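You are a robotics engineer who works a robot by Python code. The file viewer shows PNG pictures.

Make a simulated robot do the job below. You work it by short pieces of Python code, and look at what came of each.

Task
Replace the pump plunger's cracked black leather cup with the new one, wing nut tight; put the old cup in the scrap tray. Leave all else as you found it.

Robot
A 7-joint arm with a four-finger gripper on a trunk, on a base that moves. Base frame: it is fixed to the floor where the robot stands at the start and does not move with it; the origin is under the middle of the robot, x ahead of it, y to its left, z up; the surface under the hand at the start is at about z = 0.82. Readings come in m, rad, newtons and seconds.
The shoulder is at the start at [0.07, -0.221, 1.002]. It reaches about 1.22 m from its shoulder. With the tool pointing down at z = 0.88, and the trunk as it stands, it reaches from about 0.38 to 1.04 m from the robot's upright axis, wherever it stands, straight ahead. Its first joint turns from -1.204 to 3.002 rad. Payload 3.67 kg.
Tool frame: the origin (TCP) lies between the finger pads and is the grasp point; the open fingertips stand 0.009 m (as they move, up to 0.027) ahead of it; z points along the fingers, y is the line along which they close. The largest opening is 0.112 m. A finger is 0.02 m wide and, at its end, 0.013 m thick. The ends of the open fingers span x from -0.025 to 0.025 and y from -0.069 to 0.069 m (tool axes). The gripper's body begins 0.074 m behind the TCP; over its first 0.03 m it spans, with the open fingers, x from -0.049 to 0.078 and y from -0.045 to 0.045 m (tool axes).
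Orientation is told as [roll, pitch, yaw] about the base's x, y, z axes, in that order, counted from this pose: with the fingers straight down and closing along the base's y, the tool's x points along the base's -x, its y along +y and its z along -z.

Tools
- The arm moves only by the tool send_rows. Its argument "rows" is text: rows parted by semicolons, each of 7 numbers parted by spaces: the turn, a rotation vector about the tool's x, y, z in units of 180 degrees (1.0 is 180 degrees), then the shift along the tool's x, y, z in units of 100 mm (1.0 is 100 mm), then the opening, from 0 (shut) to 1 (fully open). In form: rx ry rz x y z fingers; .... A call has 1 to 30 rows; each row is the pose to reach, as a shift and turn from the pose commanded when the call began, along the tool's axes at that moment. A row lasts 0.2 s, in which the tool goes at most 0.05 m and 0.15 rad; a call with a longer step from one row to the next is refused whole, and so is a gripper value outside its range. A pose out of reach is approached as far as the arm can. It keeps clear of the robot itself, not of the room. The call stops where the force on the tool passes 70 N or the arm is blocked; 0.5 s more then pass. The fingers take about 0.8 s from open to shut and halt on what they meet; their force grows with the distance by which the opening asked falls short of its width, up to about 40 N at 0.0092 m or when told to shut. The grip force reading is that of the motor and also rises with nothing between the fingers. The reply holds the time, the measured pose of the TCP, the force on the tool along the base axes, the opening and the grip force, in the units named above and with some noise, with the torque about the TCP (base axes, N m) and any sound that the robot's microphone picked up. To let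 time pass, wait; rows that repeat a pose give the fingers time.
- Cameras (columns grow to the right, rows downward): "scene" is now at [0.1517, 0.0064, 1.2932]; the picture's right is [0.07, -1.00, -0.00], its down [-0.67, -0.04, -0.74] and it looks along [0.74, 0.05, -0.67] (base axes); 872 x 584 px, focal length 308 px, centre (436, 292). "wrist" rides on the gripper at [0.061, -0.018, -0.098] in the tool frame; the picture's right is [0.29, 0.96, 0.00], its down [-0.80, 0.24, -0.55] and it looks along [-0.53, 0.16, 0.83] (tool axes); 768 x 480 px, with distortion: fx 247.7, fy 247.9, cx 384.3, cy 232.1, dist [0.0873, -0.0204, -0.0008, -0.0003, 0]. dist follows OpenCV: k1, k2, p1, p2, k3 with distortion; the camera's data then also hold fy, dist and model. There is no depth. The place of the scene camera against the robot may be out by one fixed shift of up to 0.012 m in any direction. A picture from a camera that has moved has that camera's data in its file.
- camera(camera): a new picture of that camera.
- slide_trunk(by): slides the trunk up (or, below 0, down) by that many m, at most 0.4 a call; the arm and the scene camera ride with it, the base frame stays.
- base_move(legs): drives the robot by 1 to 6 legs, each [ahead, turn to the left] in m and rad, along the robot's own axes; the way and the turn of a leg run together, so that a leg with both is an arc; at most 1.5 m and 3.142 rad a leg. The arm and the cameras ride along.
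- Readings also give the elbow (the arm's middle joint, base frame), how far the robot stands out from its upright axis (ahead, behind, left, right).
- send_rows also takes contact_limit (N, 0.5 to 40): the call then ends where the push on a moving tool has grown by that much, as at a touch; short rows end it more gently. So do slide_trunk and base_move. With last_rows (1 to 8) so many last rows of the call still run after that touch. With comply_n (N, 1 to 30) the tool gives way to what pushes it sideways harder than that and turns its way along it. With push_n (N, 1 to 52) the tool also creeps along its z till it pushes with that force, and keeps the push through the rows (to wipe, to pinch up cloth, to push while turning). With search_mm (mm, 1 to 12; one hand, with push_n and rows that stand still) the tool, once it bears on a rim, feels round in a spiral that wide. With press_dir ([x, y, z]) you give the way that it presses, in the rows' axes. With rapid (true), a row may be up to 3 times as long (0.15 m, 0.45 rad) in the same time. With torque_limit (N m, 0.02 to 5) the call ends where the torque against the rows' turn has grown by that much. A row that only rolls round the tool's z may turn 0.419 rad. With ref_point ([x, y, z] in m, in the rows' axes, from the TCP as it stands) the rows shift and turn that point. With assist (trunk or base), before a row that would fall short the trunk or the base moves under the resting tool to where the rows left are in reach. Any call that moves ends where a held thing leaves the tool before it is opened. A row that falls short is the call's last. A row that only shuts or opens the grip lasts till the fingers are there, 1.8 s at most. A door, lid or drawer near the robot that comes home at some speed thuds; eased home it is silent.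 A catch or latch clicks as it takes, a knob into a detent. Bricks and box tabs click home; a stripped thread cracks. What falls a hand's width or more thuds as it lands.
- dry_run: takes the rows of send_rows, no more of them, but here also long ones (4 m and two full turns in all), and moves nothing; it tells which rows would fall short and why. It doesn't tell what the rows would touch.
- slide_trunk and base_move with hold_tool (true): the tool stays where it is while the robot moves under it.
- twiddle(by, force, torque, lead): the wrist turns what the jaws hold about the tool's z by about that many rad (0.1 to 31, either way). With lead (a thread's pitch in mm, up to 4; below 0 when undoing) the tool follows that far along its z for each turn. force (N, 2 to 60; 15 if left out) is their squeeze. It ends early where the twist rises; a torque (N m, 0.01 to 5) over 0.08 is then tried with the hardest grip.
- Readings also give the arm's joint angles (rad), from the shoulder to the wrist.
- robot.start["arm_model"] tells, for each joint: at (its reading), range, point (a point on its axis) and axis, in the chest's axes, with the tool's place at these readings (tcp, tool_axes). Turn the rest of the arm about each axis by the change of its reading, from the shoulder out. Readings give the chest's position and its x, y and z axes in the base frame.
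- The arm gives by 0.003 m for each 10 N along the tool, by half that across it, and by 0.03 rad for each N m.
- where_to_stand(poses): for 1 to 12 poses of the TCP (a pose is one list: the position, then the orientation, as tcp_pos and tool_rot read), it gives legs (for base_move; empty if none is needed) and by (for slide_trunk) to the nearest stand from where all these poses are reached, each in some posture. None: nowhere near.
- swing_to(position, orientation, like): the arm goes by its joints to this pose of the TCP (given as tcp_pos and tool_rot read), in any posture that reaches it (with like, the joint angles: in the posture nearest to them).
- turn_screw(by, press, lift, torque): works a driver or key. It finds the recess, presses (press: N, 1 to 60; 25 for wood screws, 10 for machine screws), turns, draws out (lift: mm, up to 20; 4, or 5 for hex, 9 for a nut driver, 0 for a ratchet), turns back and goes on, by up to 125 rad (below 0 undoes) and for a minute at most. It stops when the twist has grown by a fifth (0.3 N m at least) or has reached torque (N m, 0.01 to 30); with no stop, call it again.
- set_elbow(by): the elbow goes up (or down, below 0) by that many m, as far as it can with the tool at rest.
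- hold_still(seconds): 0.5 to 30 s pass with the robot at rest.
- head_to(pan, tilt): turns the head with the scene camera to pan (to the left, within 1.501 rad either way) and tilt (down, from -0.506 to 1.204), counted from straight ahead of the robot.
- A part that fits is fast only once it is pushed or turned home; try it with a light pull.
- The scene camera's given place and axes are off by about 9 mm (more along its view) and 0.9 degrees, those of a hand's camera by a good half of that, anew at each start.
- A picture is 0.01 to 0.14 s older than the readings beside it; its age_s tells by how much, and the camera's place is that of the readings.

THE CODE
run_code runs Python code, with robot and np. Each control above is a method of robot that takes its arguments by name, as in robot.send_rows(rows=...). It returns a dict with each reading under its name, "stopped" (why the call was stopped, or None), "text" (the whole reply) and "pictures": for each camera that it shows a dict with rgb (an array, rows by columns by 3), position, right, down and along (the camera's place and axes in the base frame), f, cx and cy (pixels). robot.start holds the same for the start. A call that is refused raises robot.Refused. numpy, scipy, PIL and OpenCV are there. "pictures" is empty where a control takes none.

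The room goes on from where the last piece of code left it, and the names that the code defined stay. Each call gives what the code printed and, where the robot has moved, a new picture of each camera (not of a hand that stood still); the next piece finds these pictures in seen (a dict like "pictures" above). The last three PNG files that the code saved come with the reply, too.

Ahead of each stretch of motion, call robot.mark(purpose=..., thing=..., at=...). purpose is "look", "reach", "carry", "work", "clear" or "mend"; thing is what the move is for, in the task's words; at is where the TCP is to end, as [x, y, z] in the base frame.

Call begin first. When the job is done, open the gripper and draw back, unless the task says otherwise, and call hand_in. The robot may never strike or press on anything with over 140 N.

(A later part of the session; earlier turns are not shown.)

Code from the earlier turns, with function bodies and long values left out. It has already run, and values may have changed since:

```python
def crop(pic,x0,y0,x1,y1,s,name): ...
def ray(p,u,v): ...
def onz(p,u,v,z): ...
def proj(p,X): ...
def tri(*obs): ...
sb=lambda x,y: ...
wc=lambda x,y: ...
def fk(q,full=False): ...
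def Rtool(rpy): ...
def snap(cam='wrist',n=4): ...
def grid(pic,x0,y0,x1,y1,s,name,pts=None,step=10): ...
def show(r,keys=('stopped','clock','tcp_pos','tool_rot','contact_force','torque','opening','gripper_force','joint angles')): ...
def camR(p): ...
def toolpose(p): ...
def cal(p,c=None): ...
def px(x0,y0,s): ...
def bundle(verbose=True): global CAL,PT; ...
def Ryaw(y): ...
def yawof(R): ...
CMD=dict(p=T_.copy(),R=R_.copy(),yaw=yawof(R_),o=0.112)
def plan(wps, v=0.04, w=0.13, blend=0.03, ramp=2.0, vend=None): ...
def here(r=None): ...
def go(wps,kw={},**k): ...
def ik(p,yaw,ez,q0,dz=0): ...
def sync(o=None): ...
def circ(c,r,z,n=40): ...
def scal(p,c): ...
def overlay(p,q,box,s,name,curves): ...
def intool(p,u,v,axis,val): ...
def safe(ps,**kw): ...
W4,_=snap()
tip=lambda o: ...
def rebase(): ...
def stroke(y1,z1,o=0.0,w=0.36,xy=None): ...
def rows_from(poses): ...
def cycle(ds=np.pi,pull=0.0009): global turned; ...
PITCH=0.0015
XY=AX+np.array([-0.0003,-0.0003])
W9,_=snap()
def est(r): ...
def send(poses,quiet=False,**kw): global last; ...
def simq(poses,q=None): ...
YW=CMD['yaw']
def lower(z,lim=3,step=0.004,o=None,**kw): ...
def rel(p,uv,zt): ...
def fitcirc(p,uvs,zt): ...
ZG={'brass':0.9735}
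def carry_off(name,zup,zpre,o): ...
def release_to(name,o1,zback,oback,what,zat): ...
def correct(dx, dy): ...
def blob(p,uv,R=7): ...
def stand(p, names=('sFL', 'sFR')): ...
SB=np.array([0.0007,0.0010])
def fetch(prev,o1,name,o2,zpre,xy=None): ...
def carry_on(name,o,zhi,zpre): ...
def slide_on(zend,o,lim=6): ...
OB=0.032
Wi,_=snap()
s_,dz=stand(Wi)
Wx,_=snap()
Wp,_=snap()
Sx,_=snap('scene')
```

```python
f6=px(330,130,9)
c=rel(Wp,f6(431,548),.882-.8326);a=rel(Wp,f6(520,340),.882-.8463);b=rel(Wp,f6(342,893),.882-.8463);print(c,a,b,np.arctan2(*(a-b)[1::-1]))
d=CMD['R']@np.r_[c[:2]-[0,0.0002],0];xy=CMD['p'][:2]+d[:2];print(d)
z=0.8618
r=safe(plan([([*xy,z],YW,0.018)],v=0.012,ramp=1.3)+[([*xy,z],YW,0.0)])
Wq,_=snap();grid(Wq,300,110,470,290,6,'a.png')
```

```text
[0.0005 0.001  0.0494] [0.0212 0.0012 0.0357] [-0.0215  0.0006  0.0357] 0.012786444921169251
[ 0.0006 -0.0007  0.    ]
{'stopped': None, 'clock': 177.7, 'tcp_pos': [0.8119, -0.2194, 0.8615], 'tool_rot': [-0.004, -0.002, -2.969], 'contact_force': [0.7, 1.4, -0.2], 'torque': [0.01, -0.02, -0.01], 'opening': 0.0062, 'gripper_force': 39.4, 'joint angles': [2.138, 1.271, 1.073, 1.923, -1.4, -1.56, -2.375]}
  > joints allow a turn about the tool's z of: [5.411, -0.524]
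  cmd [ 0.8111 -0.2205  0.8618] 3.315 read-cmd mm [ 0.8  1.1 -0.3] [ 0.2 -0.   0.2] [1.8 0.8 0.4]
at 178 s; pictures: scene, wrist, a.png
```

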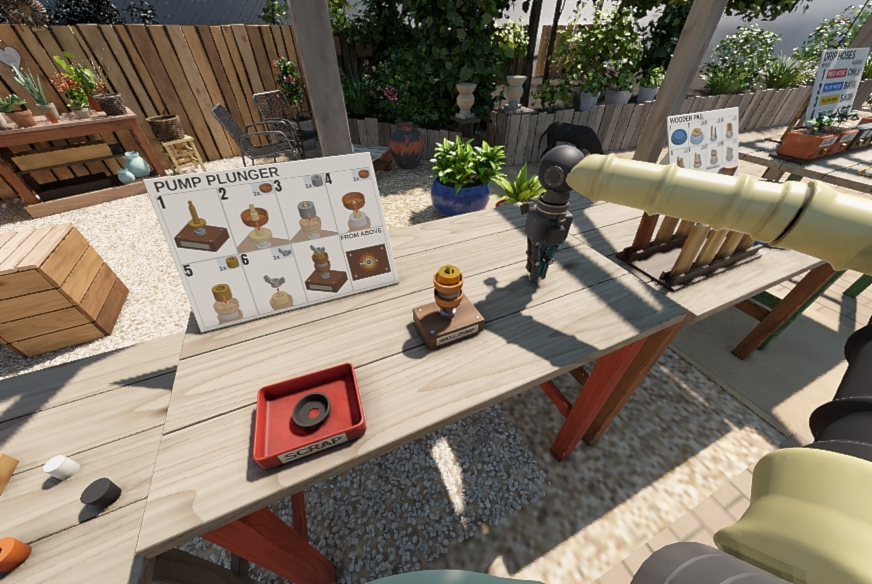

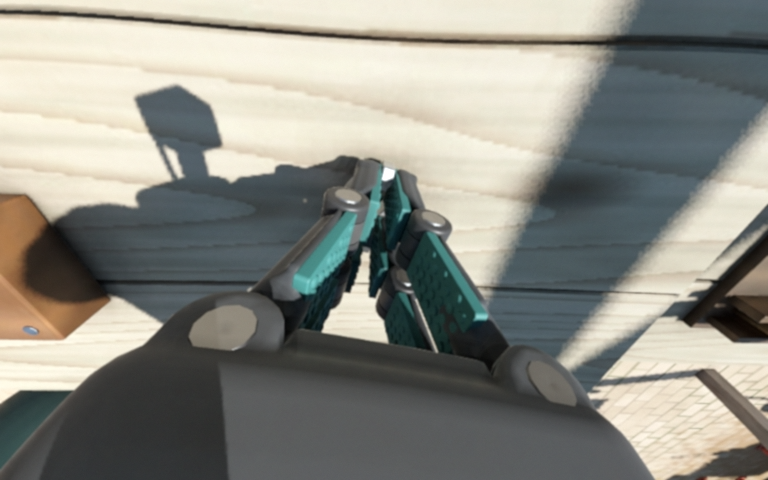

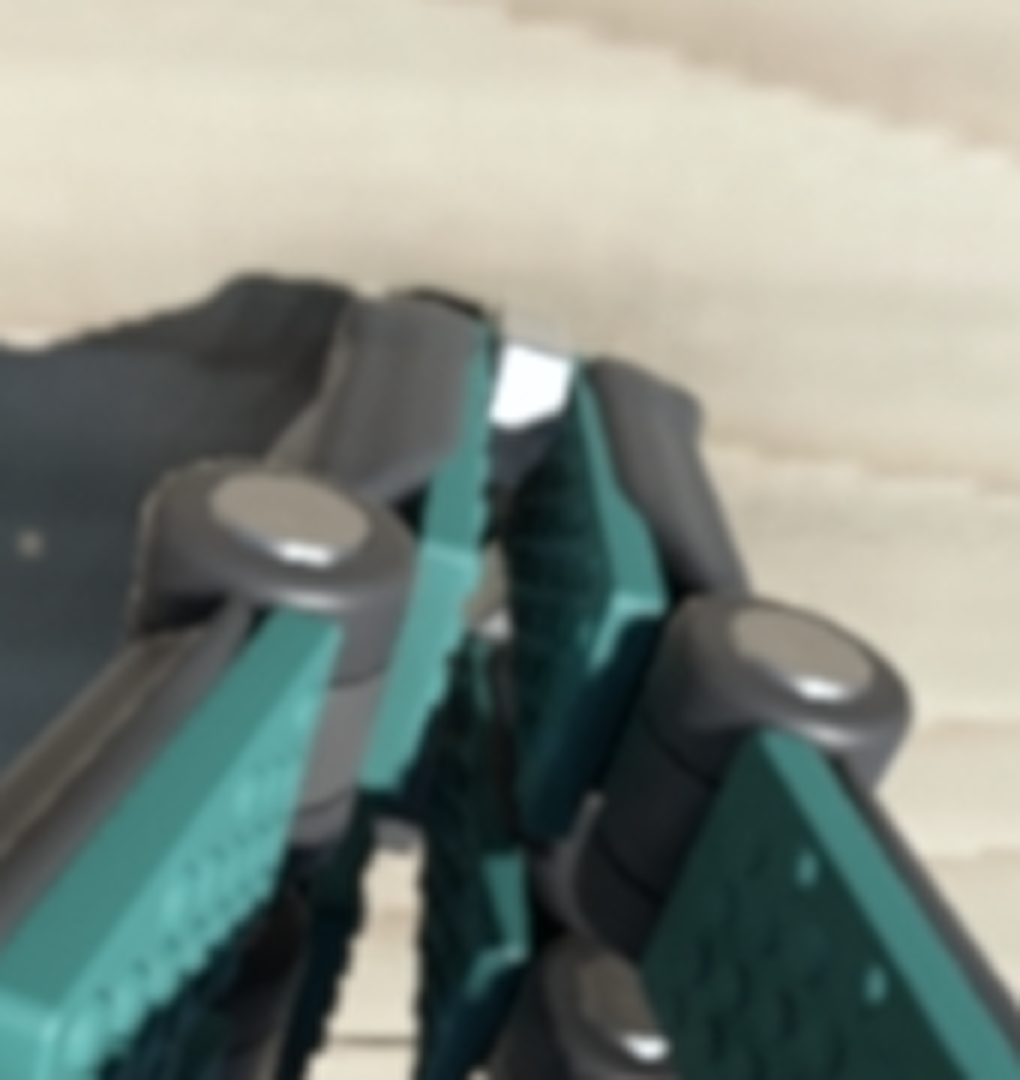

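```python
ZG['nut']=1.008
r=carry_on('nut',0.0,1.04,1.018)
Wi,_=snap();grid(Wi,300,90,470,270,6,'a.png');s_,dz=stand(Wi);print((s_[:2]+SB)*1e3,s_[2],dz)
s_,dz=stand(W9);print('ref',(s_[:2]+SB)*1e3,s_[2],dz)
Sx,_=snap('scene');grid(Sx,410,220,490,360,7,'b.png')
```

```text
{'stopped': None, 'clock': 181.0, 'tcp_pos': [0.6541, -0.0052, 1.0178], 'tool_rot': [0.002, -0.002, -2.969], 'contact_force': [0.3, 0.4, -0.9], 'torque': [0.01, 0.0, -0.03], 'opening': 0.0062, 'gripper_force': 39.2, 'joint angles': [2.3, 0.941, 1.237, 2.117, -1.077, -1.597, -1.876]}
  > joints allow a turn about the tool's z of: [5.411, -1.222]
  cmd [ 0.6541 -0.0048  1.018 ] 3.315 read-cmd mm [-0.  -0.4 -0.2] [-0.7 -0.7 -1.7] [-0.6  0.1  0.1]
[ 0.2088 -0.4845] 0.04516309606850821 -0.0003949032276950959
ref [-0.0546  0.6875] 0.03848984036208381 -0.00010316947537501367
at 181 s; pictures: scene, wrist, a.png, b.png
```

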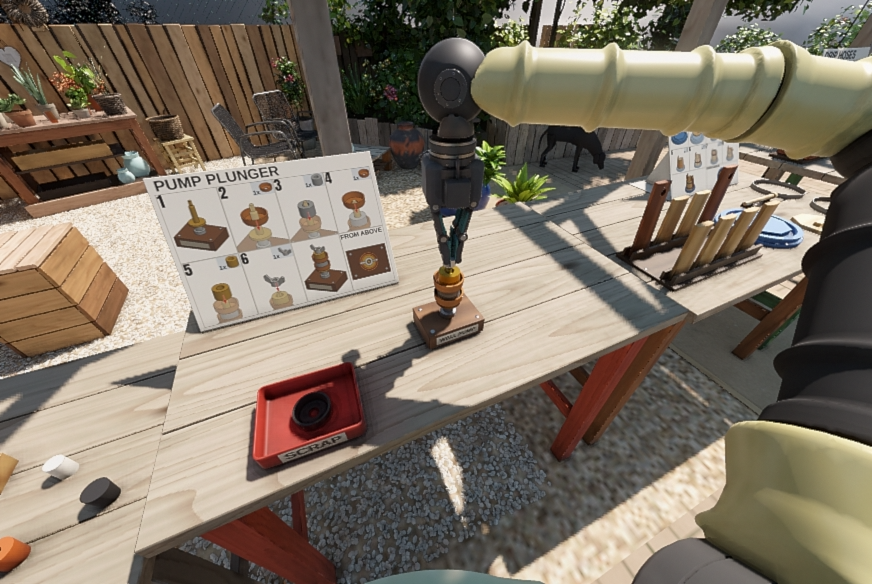

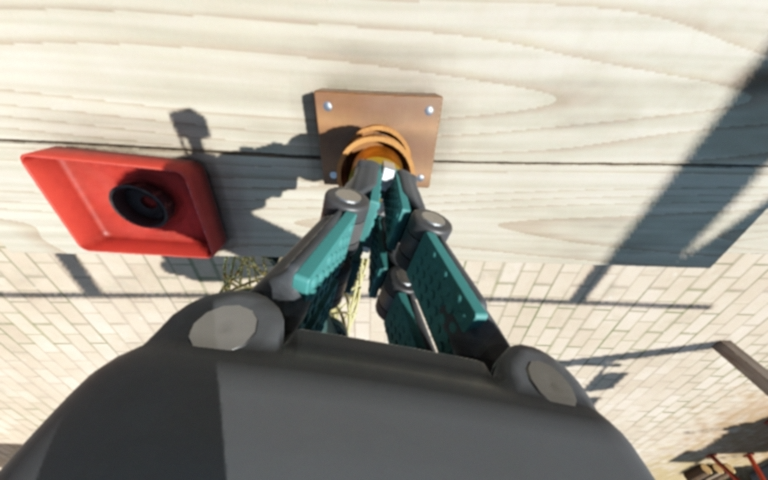

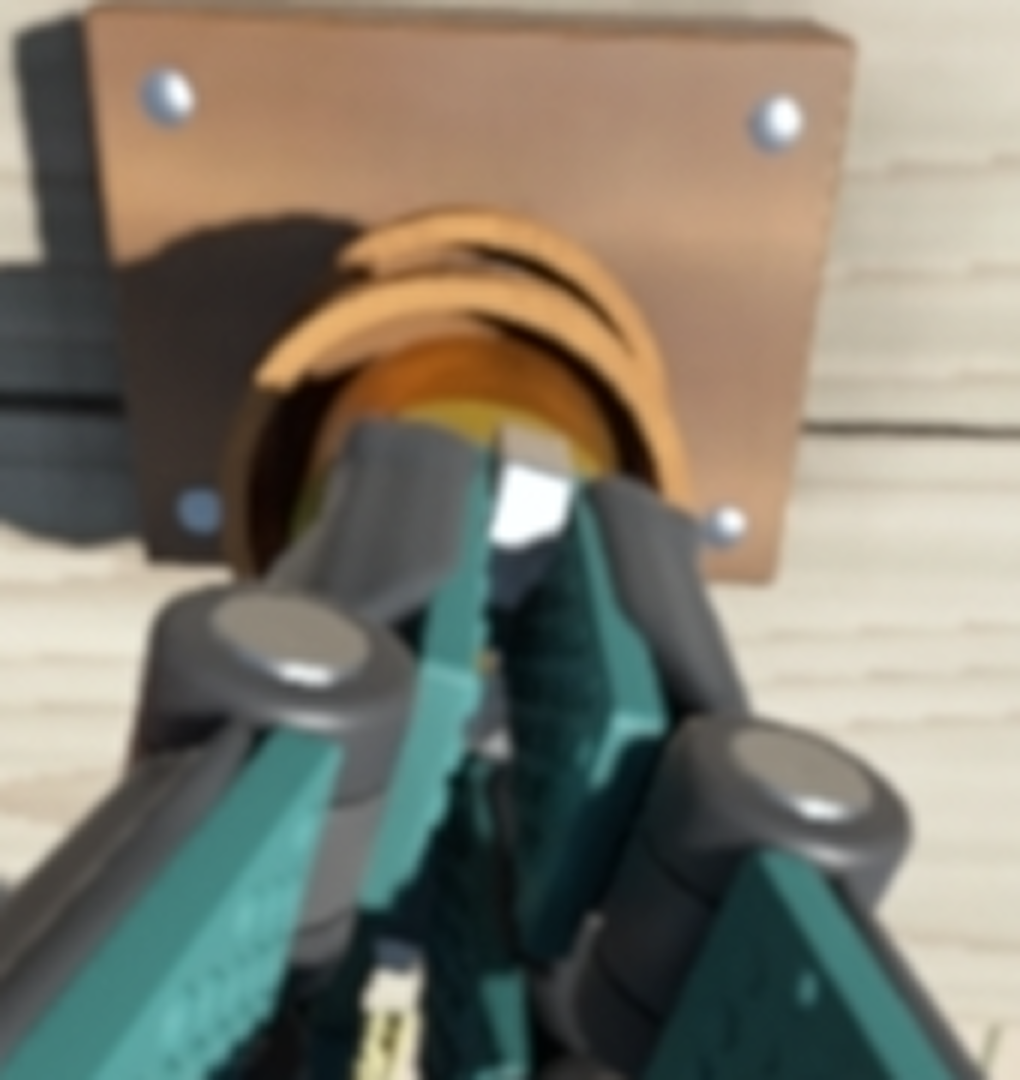

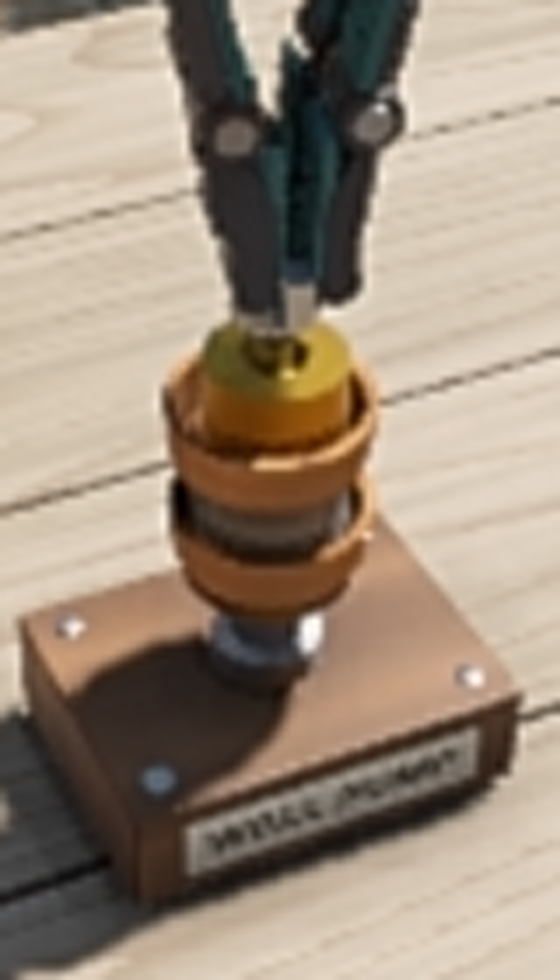

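```python
correct(0.0002,-0.0007)
r=safe([([*XY,zz],YW,0) for zz in np.arange(1.0165,1.002,-0.002)],contact_limit=4);CMD['p'][:2]=XY
Wx,_=snap();grid(Wx,300,90,470,270,6,'a.png');s_,dz=stand(Wx);print((s_[:2]+SB)*1e3,s_[2],dz)
Sx,_=snap('scene');grid(Sx,410,220,490,360,7,'b.png')
```

```text
{'stopped': "stopped in row 7: the force on the tool changed by as much as was asked; the commanded pose now lies on the row's line, as far along as the tool got", 'clock': 182.9, 'tcp_pos': [0.6556, -0.004, 1.0097], 'tool_rot': [0.004, 0.0, -2.967], 'contact_force': [2.0, -1.9, -1.1], 'torque': [-0.08, -0.05, -0.01], 'opening': 0.0062, 'gripper_force': 39.2, 'joint angles': [2.279, 0.944, 1.246, 2.126, -1.094, -1.593, -1.869]}
  > joints allow a turn about the tool's z of: [5.411, -1.222]
  > stopped in row 7: the force on the tool changed by as much as was asked; the commanded pose now lies on the row's line, as far along as the tool got
  cmd [ 0.6548 -0.0041  1.0089] 3.315 read-cmd mm [0.8 0.1 0.8] [ 0.3 -0.2 -1.4] [-1.1  0.1  0.6]
[ 0.0121 -0.0695] 0.03656730035299805 -0.0005418141832005391
at 183 s; pictures: scene, wrist, a.png, b.png
```

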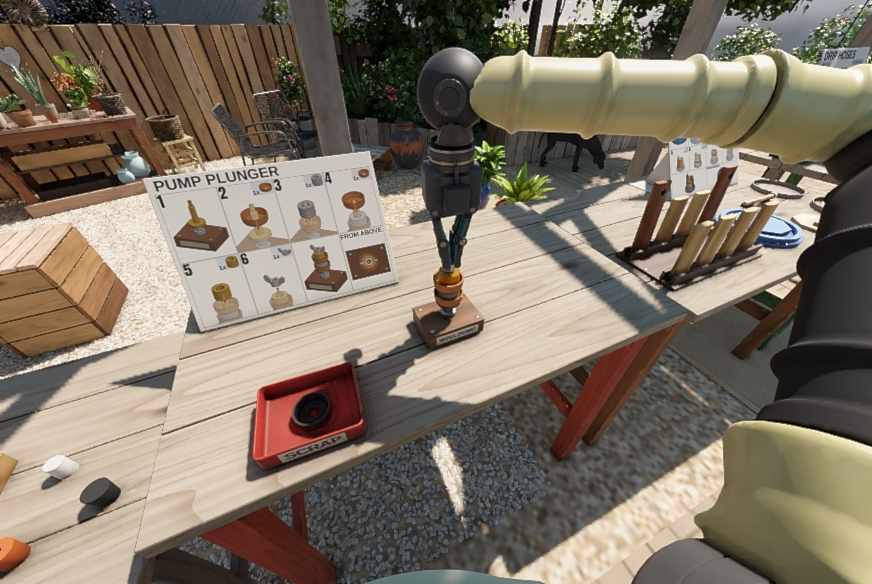

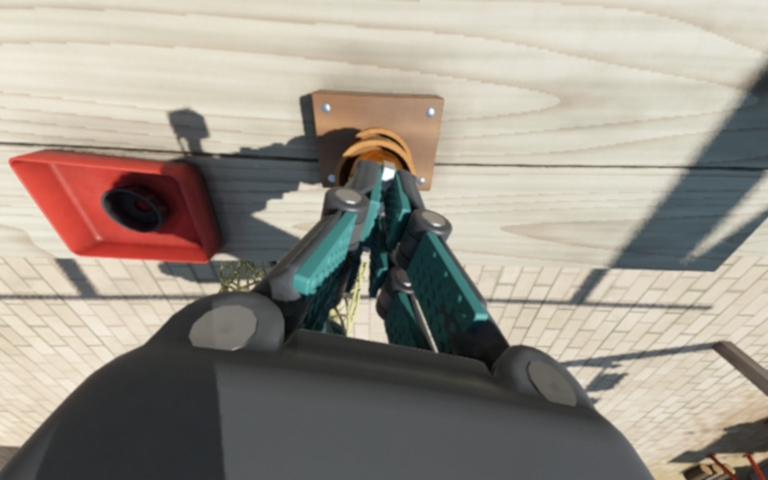

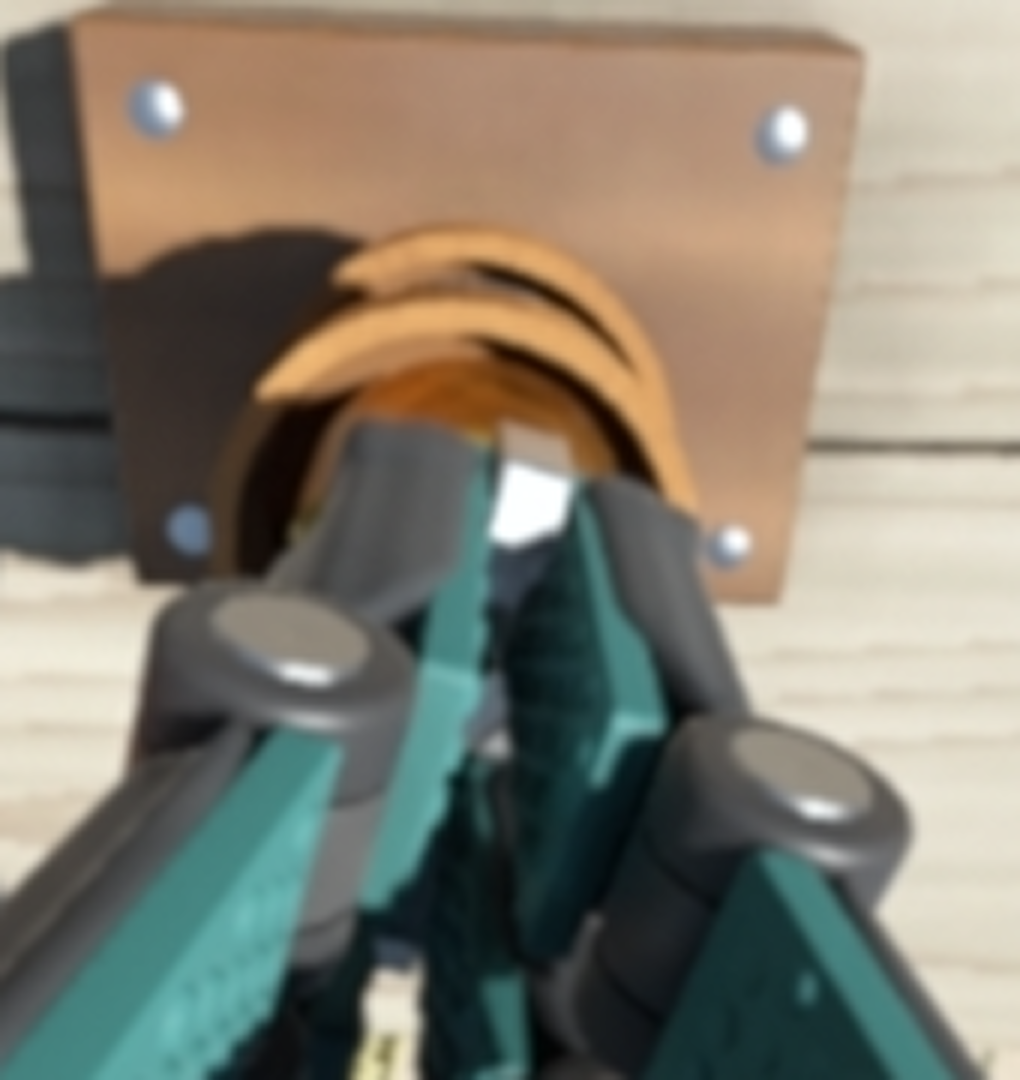

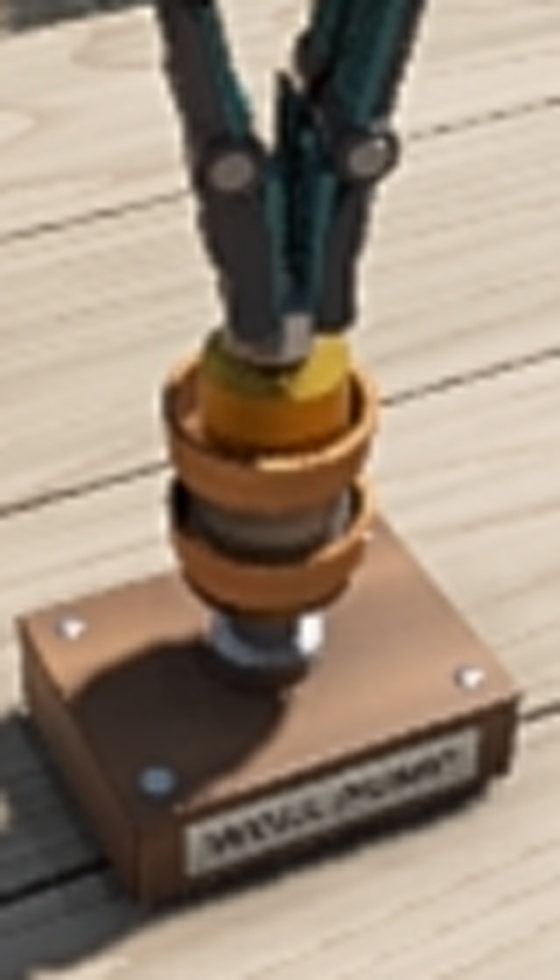

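```python
robot.mark(purpose='work',thing='wing nut',at=[*XY,1.003])
CMD['p'][:2]=XY-np.array([0.0002,-0.0003])
Z0=CMD['p'][2];screwed=0
ds=4.0
ps=[([*XY,Z0-0.001],YW,0)]
keep=dict(CMD);CMD.update(p=np.array([*XY,Z0-0.001]));ps+=stroke(YW-ds,Z0-0.001-PITCH*ds/2/np.pi,0,w=0.3,xy=XY);CMD.update(keep)
r=safe(ps,torque_limit=0.3)
if r['stopped'] is None:
    screwed=ds;zz=Z0-PITCH*ds/2/np.pi+0.0015
    r=safe([([*XY,zz],CMD['yaw'],0)]*2)
Sx,_=snap('scene');grid(Sx,410,220,490,360,7,'b.png');Wx,_=snap();grid(Wx,300,90,470,270,6,'a.png')
```

```text
{'stopped': None, 'clock': 186.4, 'tcp_pos': [0.6549, -0.0044, 1.0078], 'tool_rot': [0.004, 0.0, -0.686], 'contact_force': [-0.9, 2.9, 1.3], 'torque': [0.02, 0.03, 0.01], 'opening': 0.0062, 'gripper_force': 39.5, 'joint angles': [2.756, 0.707, 0.63, 2.128, -0.848, -1.232, 1.887]}
  > joints allow a turn about the tool's z of: [1.396, -5.236]
  cmd [ 0.6541 -0.0048  1.007 ] -0.685 read-cmd mm [0.8 0.4 0.8] [ 0.4 -0.1  0.9] [-0.9  0.7  2.4]
{'stopped': None, 'clock': 186.9, 'tcp_pos': [0.6549, -0.0043, 1.0078], 'tool_rot': [0.002, 0.0, -0.686], 'contact_force': [0.2, -0.7, -4.1], 'torque': [0.01, 0.03, 0.0], 'opening': 0.0062, 'gripper_force': 39.1, 'joint angles': [2.758, 0.705, 0.628, 2.128, -0.846, -1.232, 1.887]}
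  > joints allow a turn about the tool's z of: [1.396, -5.236]
  cmd [ 0.6541 -0.0048  1.0095] -0.685 read-cmd mm [ 0.8  0.5 -1.7] [ 0.7 -0.1 -2.5] [-0.9  0.3 -0.1]
at 187 s; pictures: scene, wrist, b.png, a.png
```

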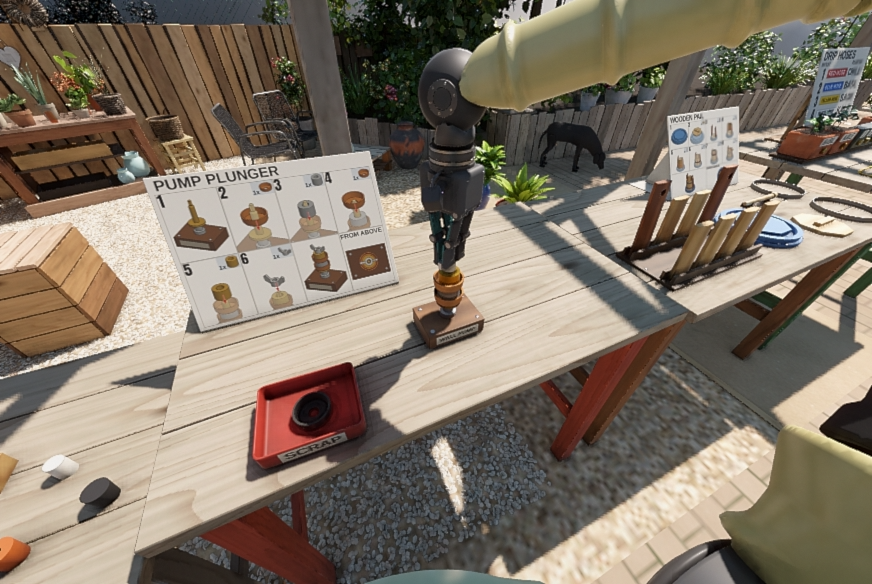

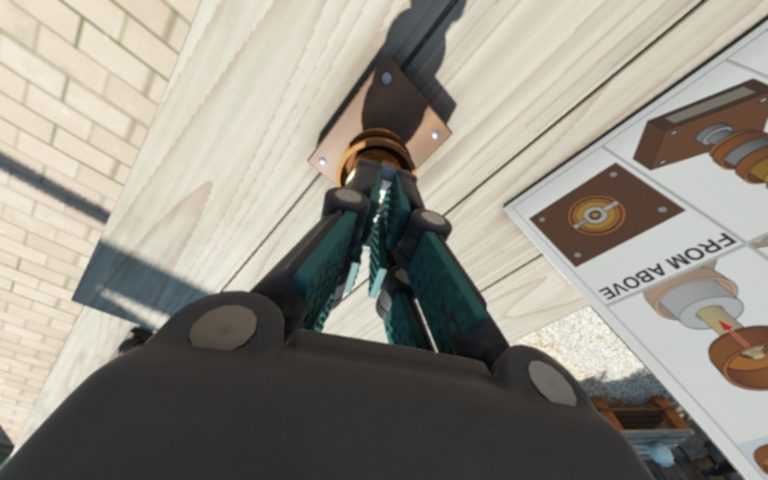

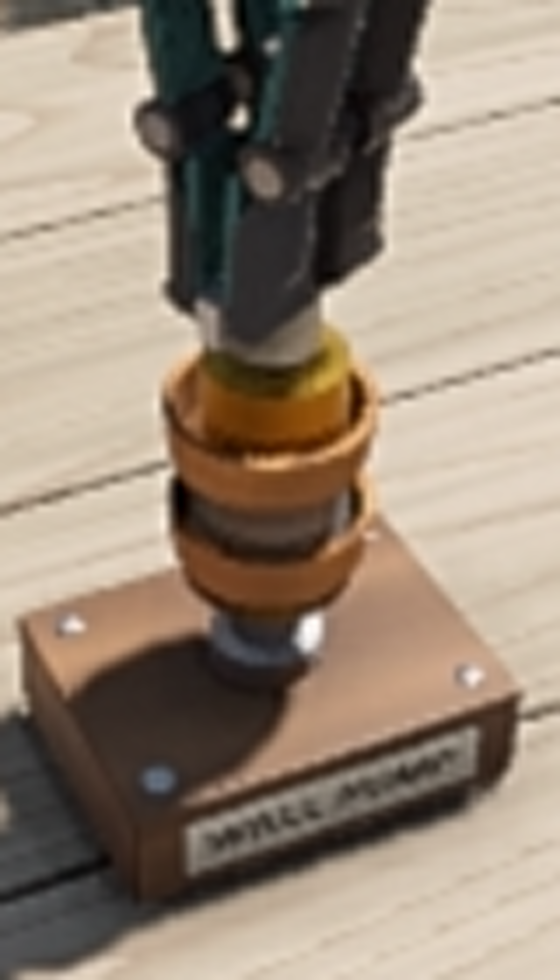

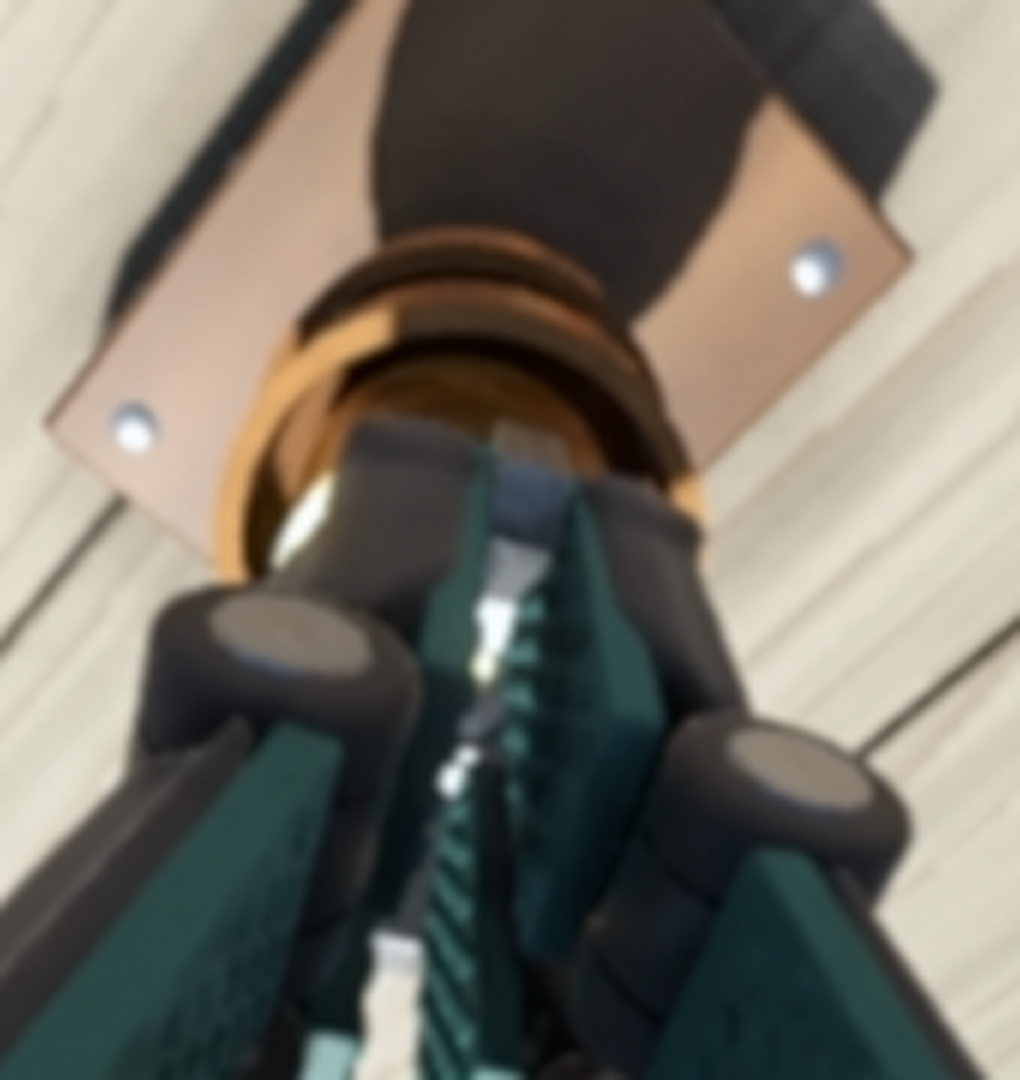

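```python
ZA=1.0078+PITCH*screwed/2/np.pi
def regrip_rows():
    y=CMD['yaw'];zg=ZA-PITCH*screwed/2/np.pi
    b=stroke(y+np.pi,zg,0.068,w=0.41,xy=XY);b[-1]=(b[-1][0],b[-1][1],0.056)
    return [(CMD['p'].copy(),y,0.068)]+b+[([*XY,zg],y+np.pi,0.0)],y+np.pi,zg
def brief(r): print('screwed %.2f'%screwed,{k:r.get(k) for k in('stopped','clock','tcp_pos','contact_force','torque','opening','joint angles')},'cmd z %.4f'%CMD['p'][2])
def cycle_on(ds=np.pi):
    global screwed
    ps,y,zg=regrip_rows();keep=dict(CMD);CMD.update(p=np.array([*XY,zg]),yaw=y)
    ps+=stroke(y-ds,zg-PITCH*ds/2/np.pi,0.0,w=0.40,xy=XY);CMD.update(keep)
    r=safe(ps,quiet=True);screwed+=ds;brief(r);return r
for i in range(5):
    r=cycle_on(np.pi if i else 2.7)
    if r['stopped'] or abs(r['torque'][2])>0.15 or not .004<r['opening']<.008 or np.linalg.norm(r['contact_force'])>10: break
Sx,_=snap('scene');grid(Sx,410,220,490,360,7,'b.png');Wx,_=snap();grid(Wx,300,90,470,270,6,'a.png')
```

```text
screwed 6.70 {'stopped': None, 'clock': 194.1, 'tcp_pos': [0.6552, -0.0028, 1.0083], 'contact_force': [-1.4, 2.3, 0.7], 'torque': [0.04, 0.03, 0.03], 'opening': 0.0062, 'joint angles': [2.693, 0.766, 0.717, 2.129, -0.906, -1.29, 1.496]} cmd z 1.0072
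screwed 9.84 {'stopped': None, 'clock': 200.1, 'tcp_pos': [0.6551, -0.0043, 1.0073], 'contact_force': [-0.7, 2.1, 0.8], 'torque': [0.07, 0.02, 0.05], 'opening': 0.0062, 'joint angles': [2.69, 0.768, 0.721, 2.131, -0.909, -1.29, 1.504]} cmd z 1.0064
screwed 12.98 {'stopped': None, 'clock': 206.2, 'tcp_pos': [0.6556, -0.0044, 1.0069], 'contact_force': [2.3, 3.4, 0.6], 'torque': [0.0, -0.04, 0.03], 'opening': 0.0062, 'joint angles': [2.681, 0.775, 0.733, 2.131, -0.918, -1.299, 1.513]} cmd z 1.0057
screwed 16.12 {'stopped': None, 'clock': 212.6, 'tcp_pos': [0.6555, -0.0043, 1.0053], 'contact_force': [-0.8, 2.2, 0.9], 'torque': [0.05, 0.03, 0.01], 'opening': 0.0062, 'joint angles': [2.679, 0.773, 0.733, 2.129, -0.916, -1.299, 1.508]} cmd z 1.0049
screwed 19.27 {'stopped': None, 'clock': 218.6, 'tcp_pos': [0.6562, -0.0048, 1.0027], 'contact_force': [1.8, 0.8, 0.0], 'torque': [0.07, -0.27, 0.01], 'opening': 0.0062, 'joint angles': [2.674, 0.777, 0.738, 2.133, -0.922, -1.302, 1.52]} cmd z 1.0042
at 219 s; pictures: scene, wrist, b.png, a.png
```

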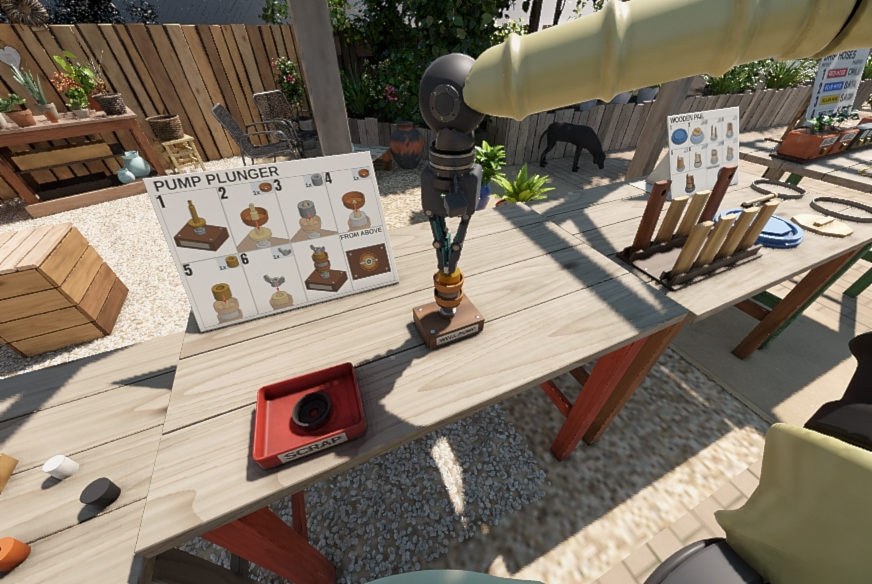

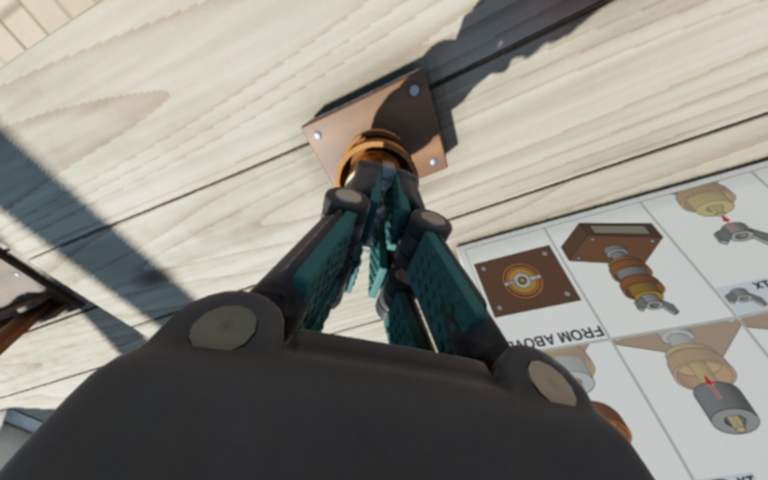

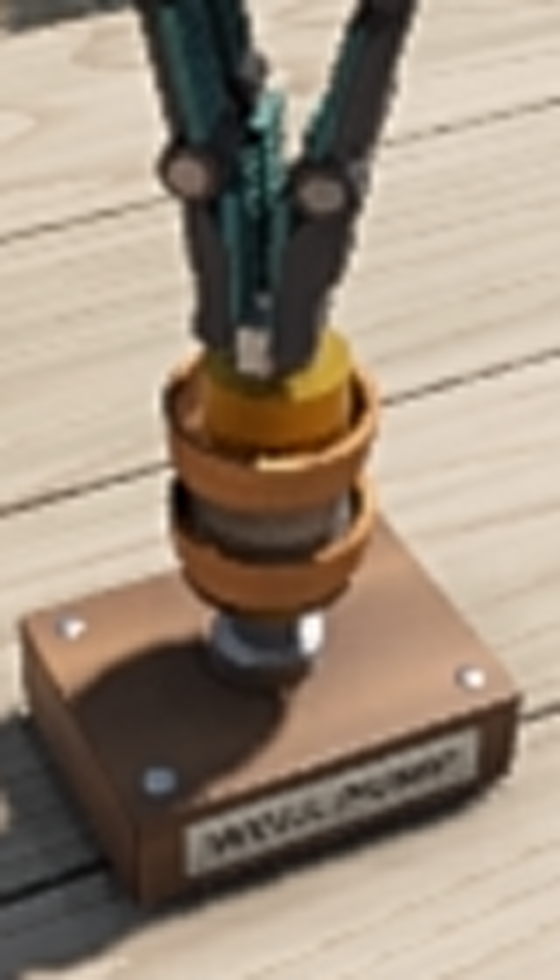

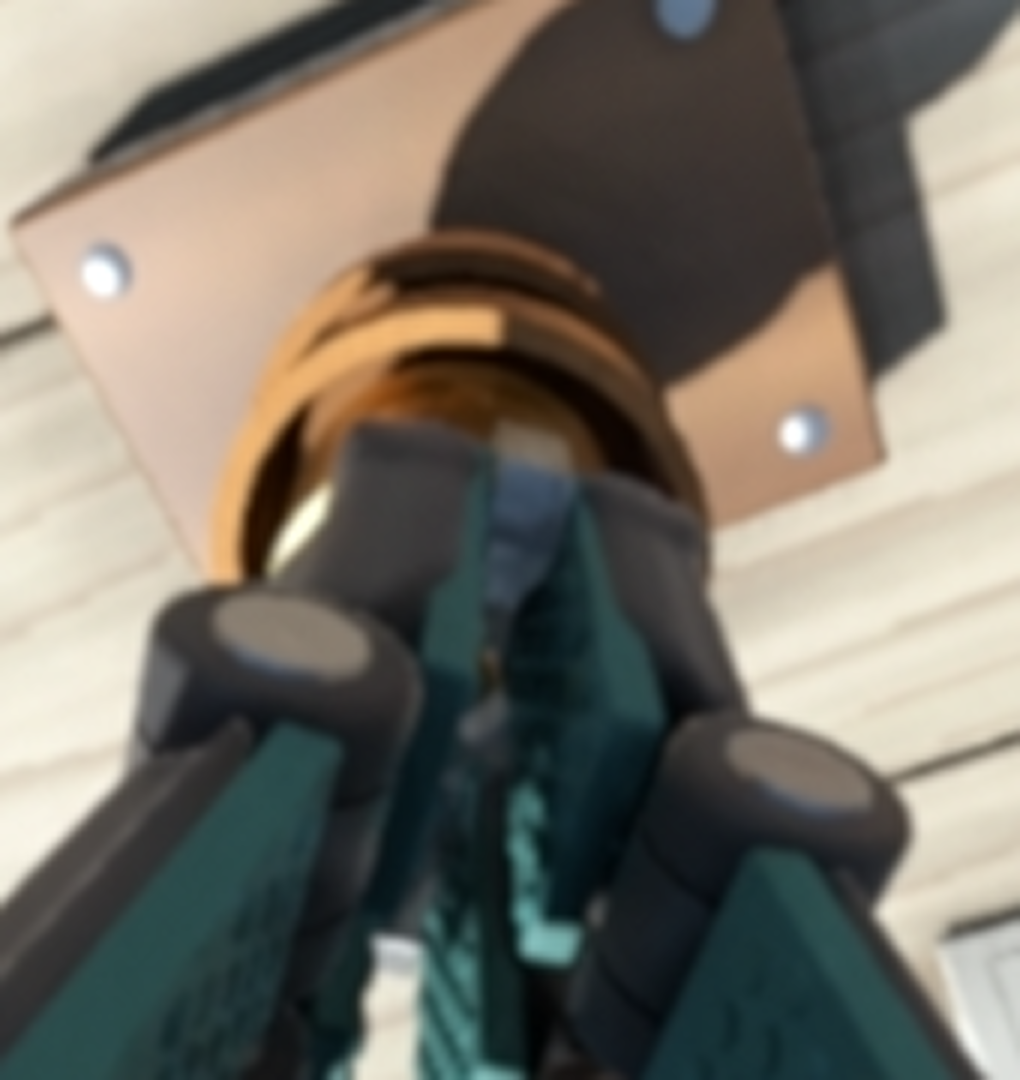

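```python
CMD['p'][:2]=XY-np.array([0,0.0003])
def limited(w,tl,ds=np.pi):
    global screwed
    ps,y,zg=regrip_rows();r=safe(ps,quiet=True)
    r=safe(stroke(y-ds,zg-PITCH*ds/2/np.pi,0.0,w=w,xy=XY),quiet=True,torque_limit=tl)
    CMD['p'][:2]=XY;screwed+=y-CMD['yaw'];brief(r);return r
r=limited(0.3,0.2)
if r['stopped'] is None: r=limited(0.2,0.2,3.9)
print(r['text'])
Sx,_=snap('scene');grid(Sx,410,220,490,360,7,'b.png');Wx,_=snap();grid(Wx,300,90,470,270,6,'a.png')
```

```text
screwed 22.41 {'stopped': None, 'clock': 225.1, 'tcp_pos': [0.6547, -0.0034, 1.0023], 'contact_force': [-1.3, -2.7, 0.1], 'torque': [-0.08, -0.02, 0.02], 'opening': 0.0062, 'joint angles': [2.665, 0.782, 0.75, 2.131, -0.925, -1.311, 1.52]} cmd z 1.0034
screwed 25.36 {'stopped': 'stopped in row 17: the torque grew by the amount asked; the commanded pose is now the measured one', 'clock': 232.6, 'tcp_pos': [0.6547, -0.0046, 1.0033], 'contact_force': [-1.4, -3.9, -1.2], 'torque': [-0.06, 0.0, -0.15], 'opening': 0.0062, 'joint angles': [2.641, 0.798, 0.78, 2.131, -0.944, -1.33, 1.346]} cmd z 1.0039
clock: 232.6
tcp_pos: [0.6547, -0.0046, 1.0033]
tool_rot: [-0.004, -0.003, -0.053]
contact_force: [-1.4, -3.9, -1.2]
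torque: [-0.06, 0.0, -0.15]
opening: 0.0062
gripper_force: 39.7
joint angles: [2.641, 0.798, 0.78, 2.131, -0.944, -1.33, 1.346]
elbow: [0.4975, -0.449, 1.3165]
joints allow a turn about the tool's z of: [2.094, -4.538]
trunk travel left (down, up): [-0.445, 0.395]
robot x, y, heading: [0.0476, 0.0045, 0.328]
stands out: [0.63, 0.28, 0.3, 0.671]
chest position: [0.0504, 0.0077, 0.9957]
chest axes: [[0.9464, 0.3229, 0.0001], [-0.3229, 0.9464, 0.0006], [0.0001, -0.0006, 1.0]]
head pan, tilt: [-0.328, 0.7]
stopped in row 17: the torque grew by the amount asked; the commanded pose is now the measured one
at 233 s; pictures: scene, wrist, b.png, a.png
```

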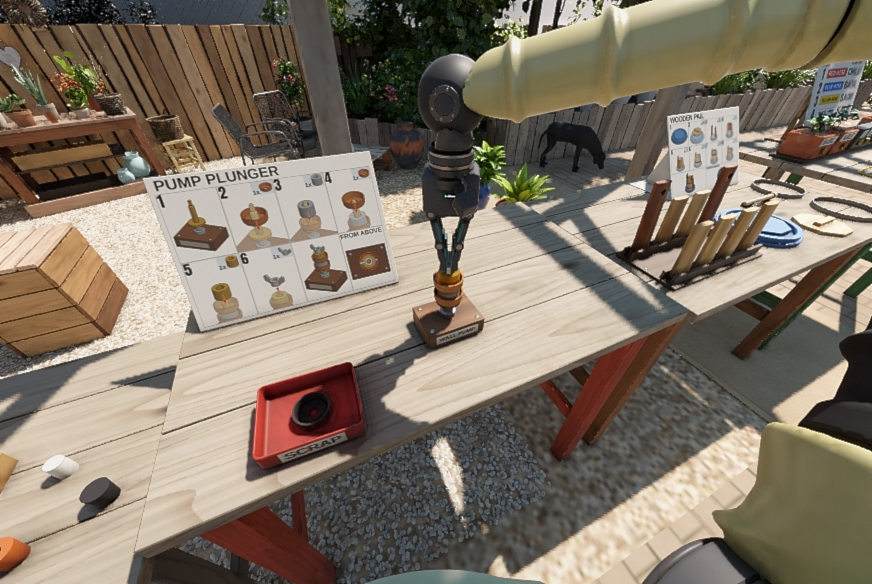

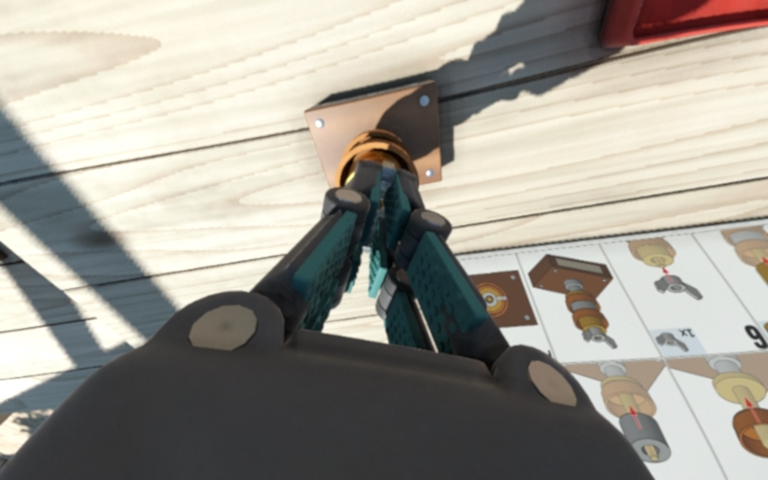

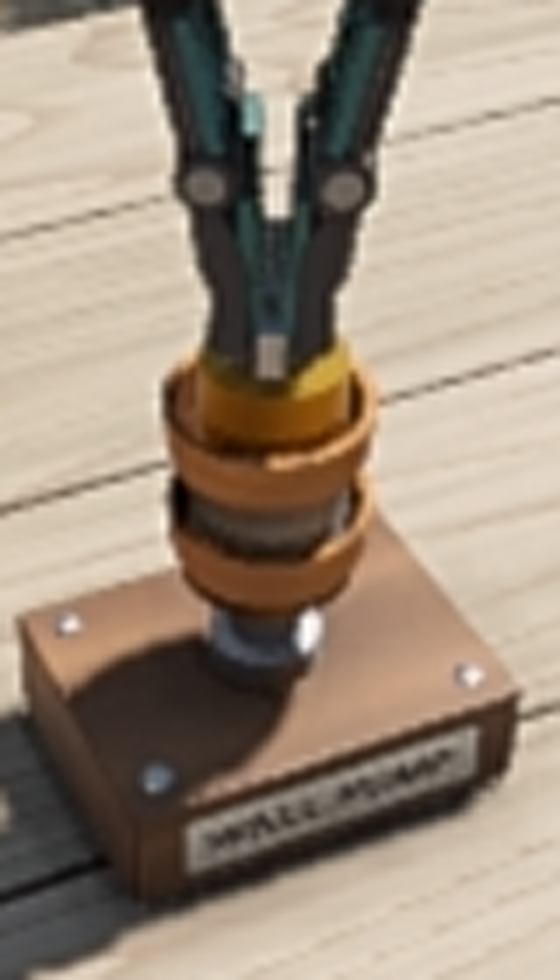

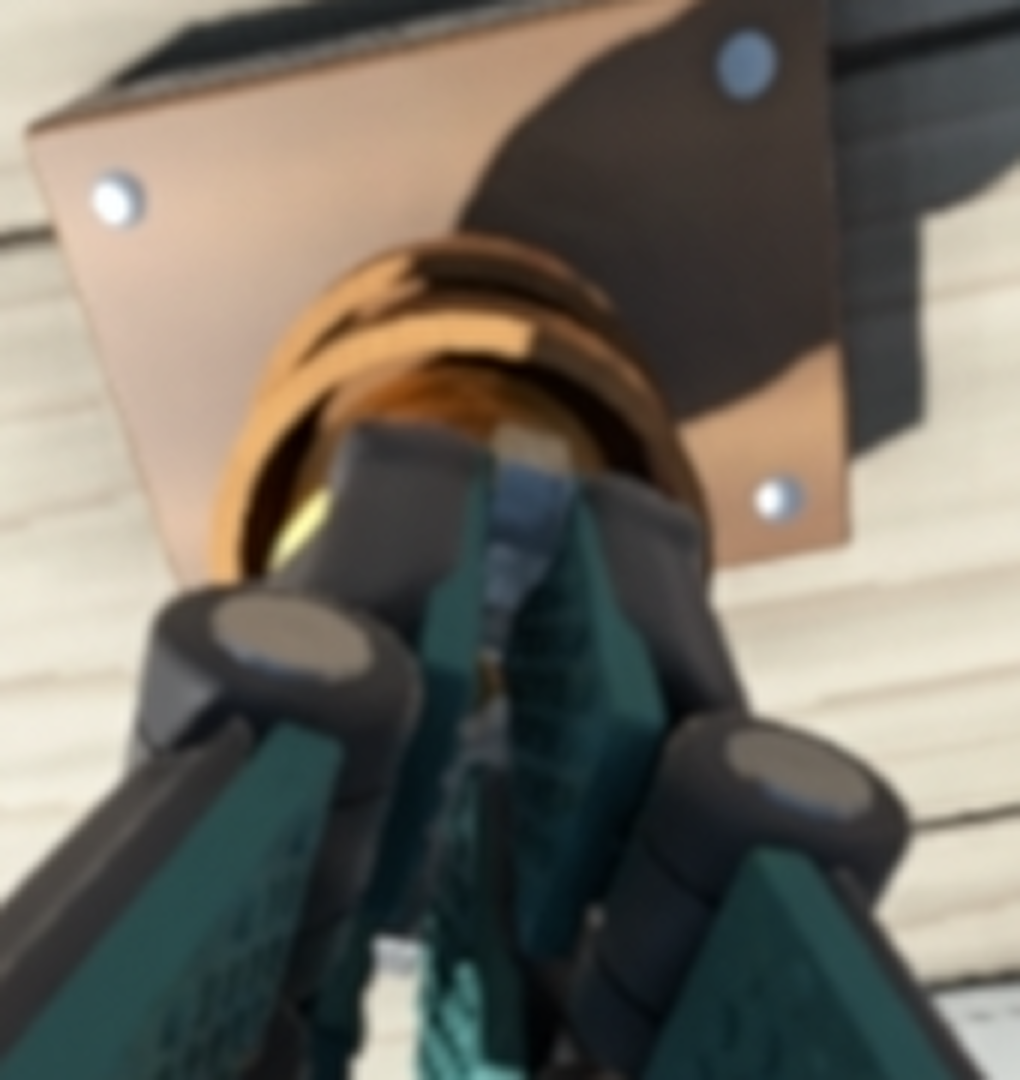

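```python
for i in range(8):
    p=CMD['p'].copy();y=CMD['yaw']
    r=send([(p,y-0.010,0),(p,y-0.02,0)],quiet=True)
    print(round(CMD['yaw'],3),r['tool_rot'],r['torque'],r['contact_force'],r['opening'],r['gripper_force'],[l for l in r['text'].split('\n') if 'sound' in l or 'crack' in l or 'heard' in l])
    if r['torque'][2]>0.55: break
```

```text
-0.073 [-0.004, -0.004, -0.059] [-0.04, 0.01, 0.21] [-2.7, -1.2, 1.9] 0.0062 39.0 []
-0.093 [-0.004, -0.004, -0.078] [-0.02, -0.06, 0.28] [-1.5, -3.8, 0.6] 0.0062 39.5 []
-0.113 [-0.002, -0.003, -0.091] [-0.04, 0.04, 0.28] [-1.2, -3.2, 1.0] 0.0062 39.6 []
-0.133 [-0.003, -0.003, -0.108] [0.03, 0.0, 0.35] [-2.1, 1.0, -0.2] 0.0062 39.2 []
-0.153 [-0.003, -0.002, -0.129] [-0.04, -0.15, 0.34] [-0.4, -0.6, 1.0] 0.0062 39.2 []
-0.173 [-0.003, 0.0, -0.154] [-0.01, 0.02, 0.41] [-0.2, -2.4, 1.5] 0.0062 39.5 []
-0.193 [-0.003, -0.002, -0.171] [-0.06, -0.12, 0.39] [-0.5, 0.7, 1.2] 0.0062 39.9 []
-0.213 [-0.003, -0.003, -0.19] [-0.01, 0.06, 0.45] [-0.6, -1.8, 0.1] 0.0062 39.4 []
at 237 s; pictures: scene, wrist
```

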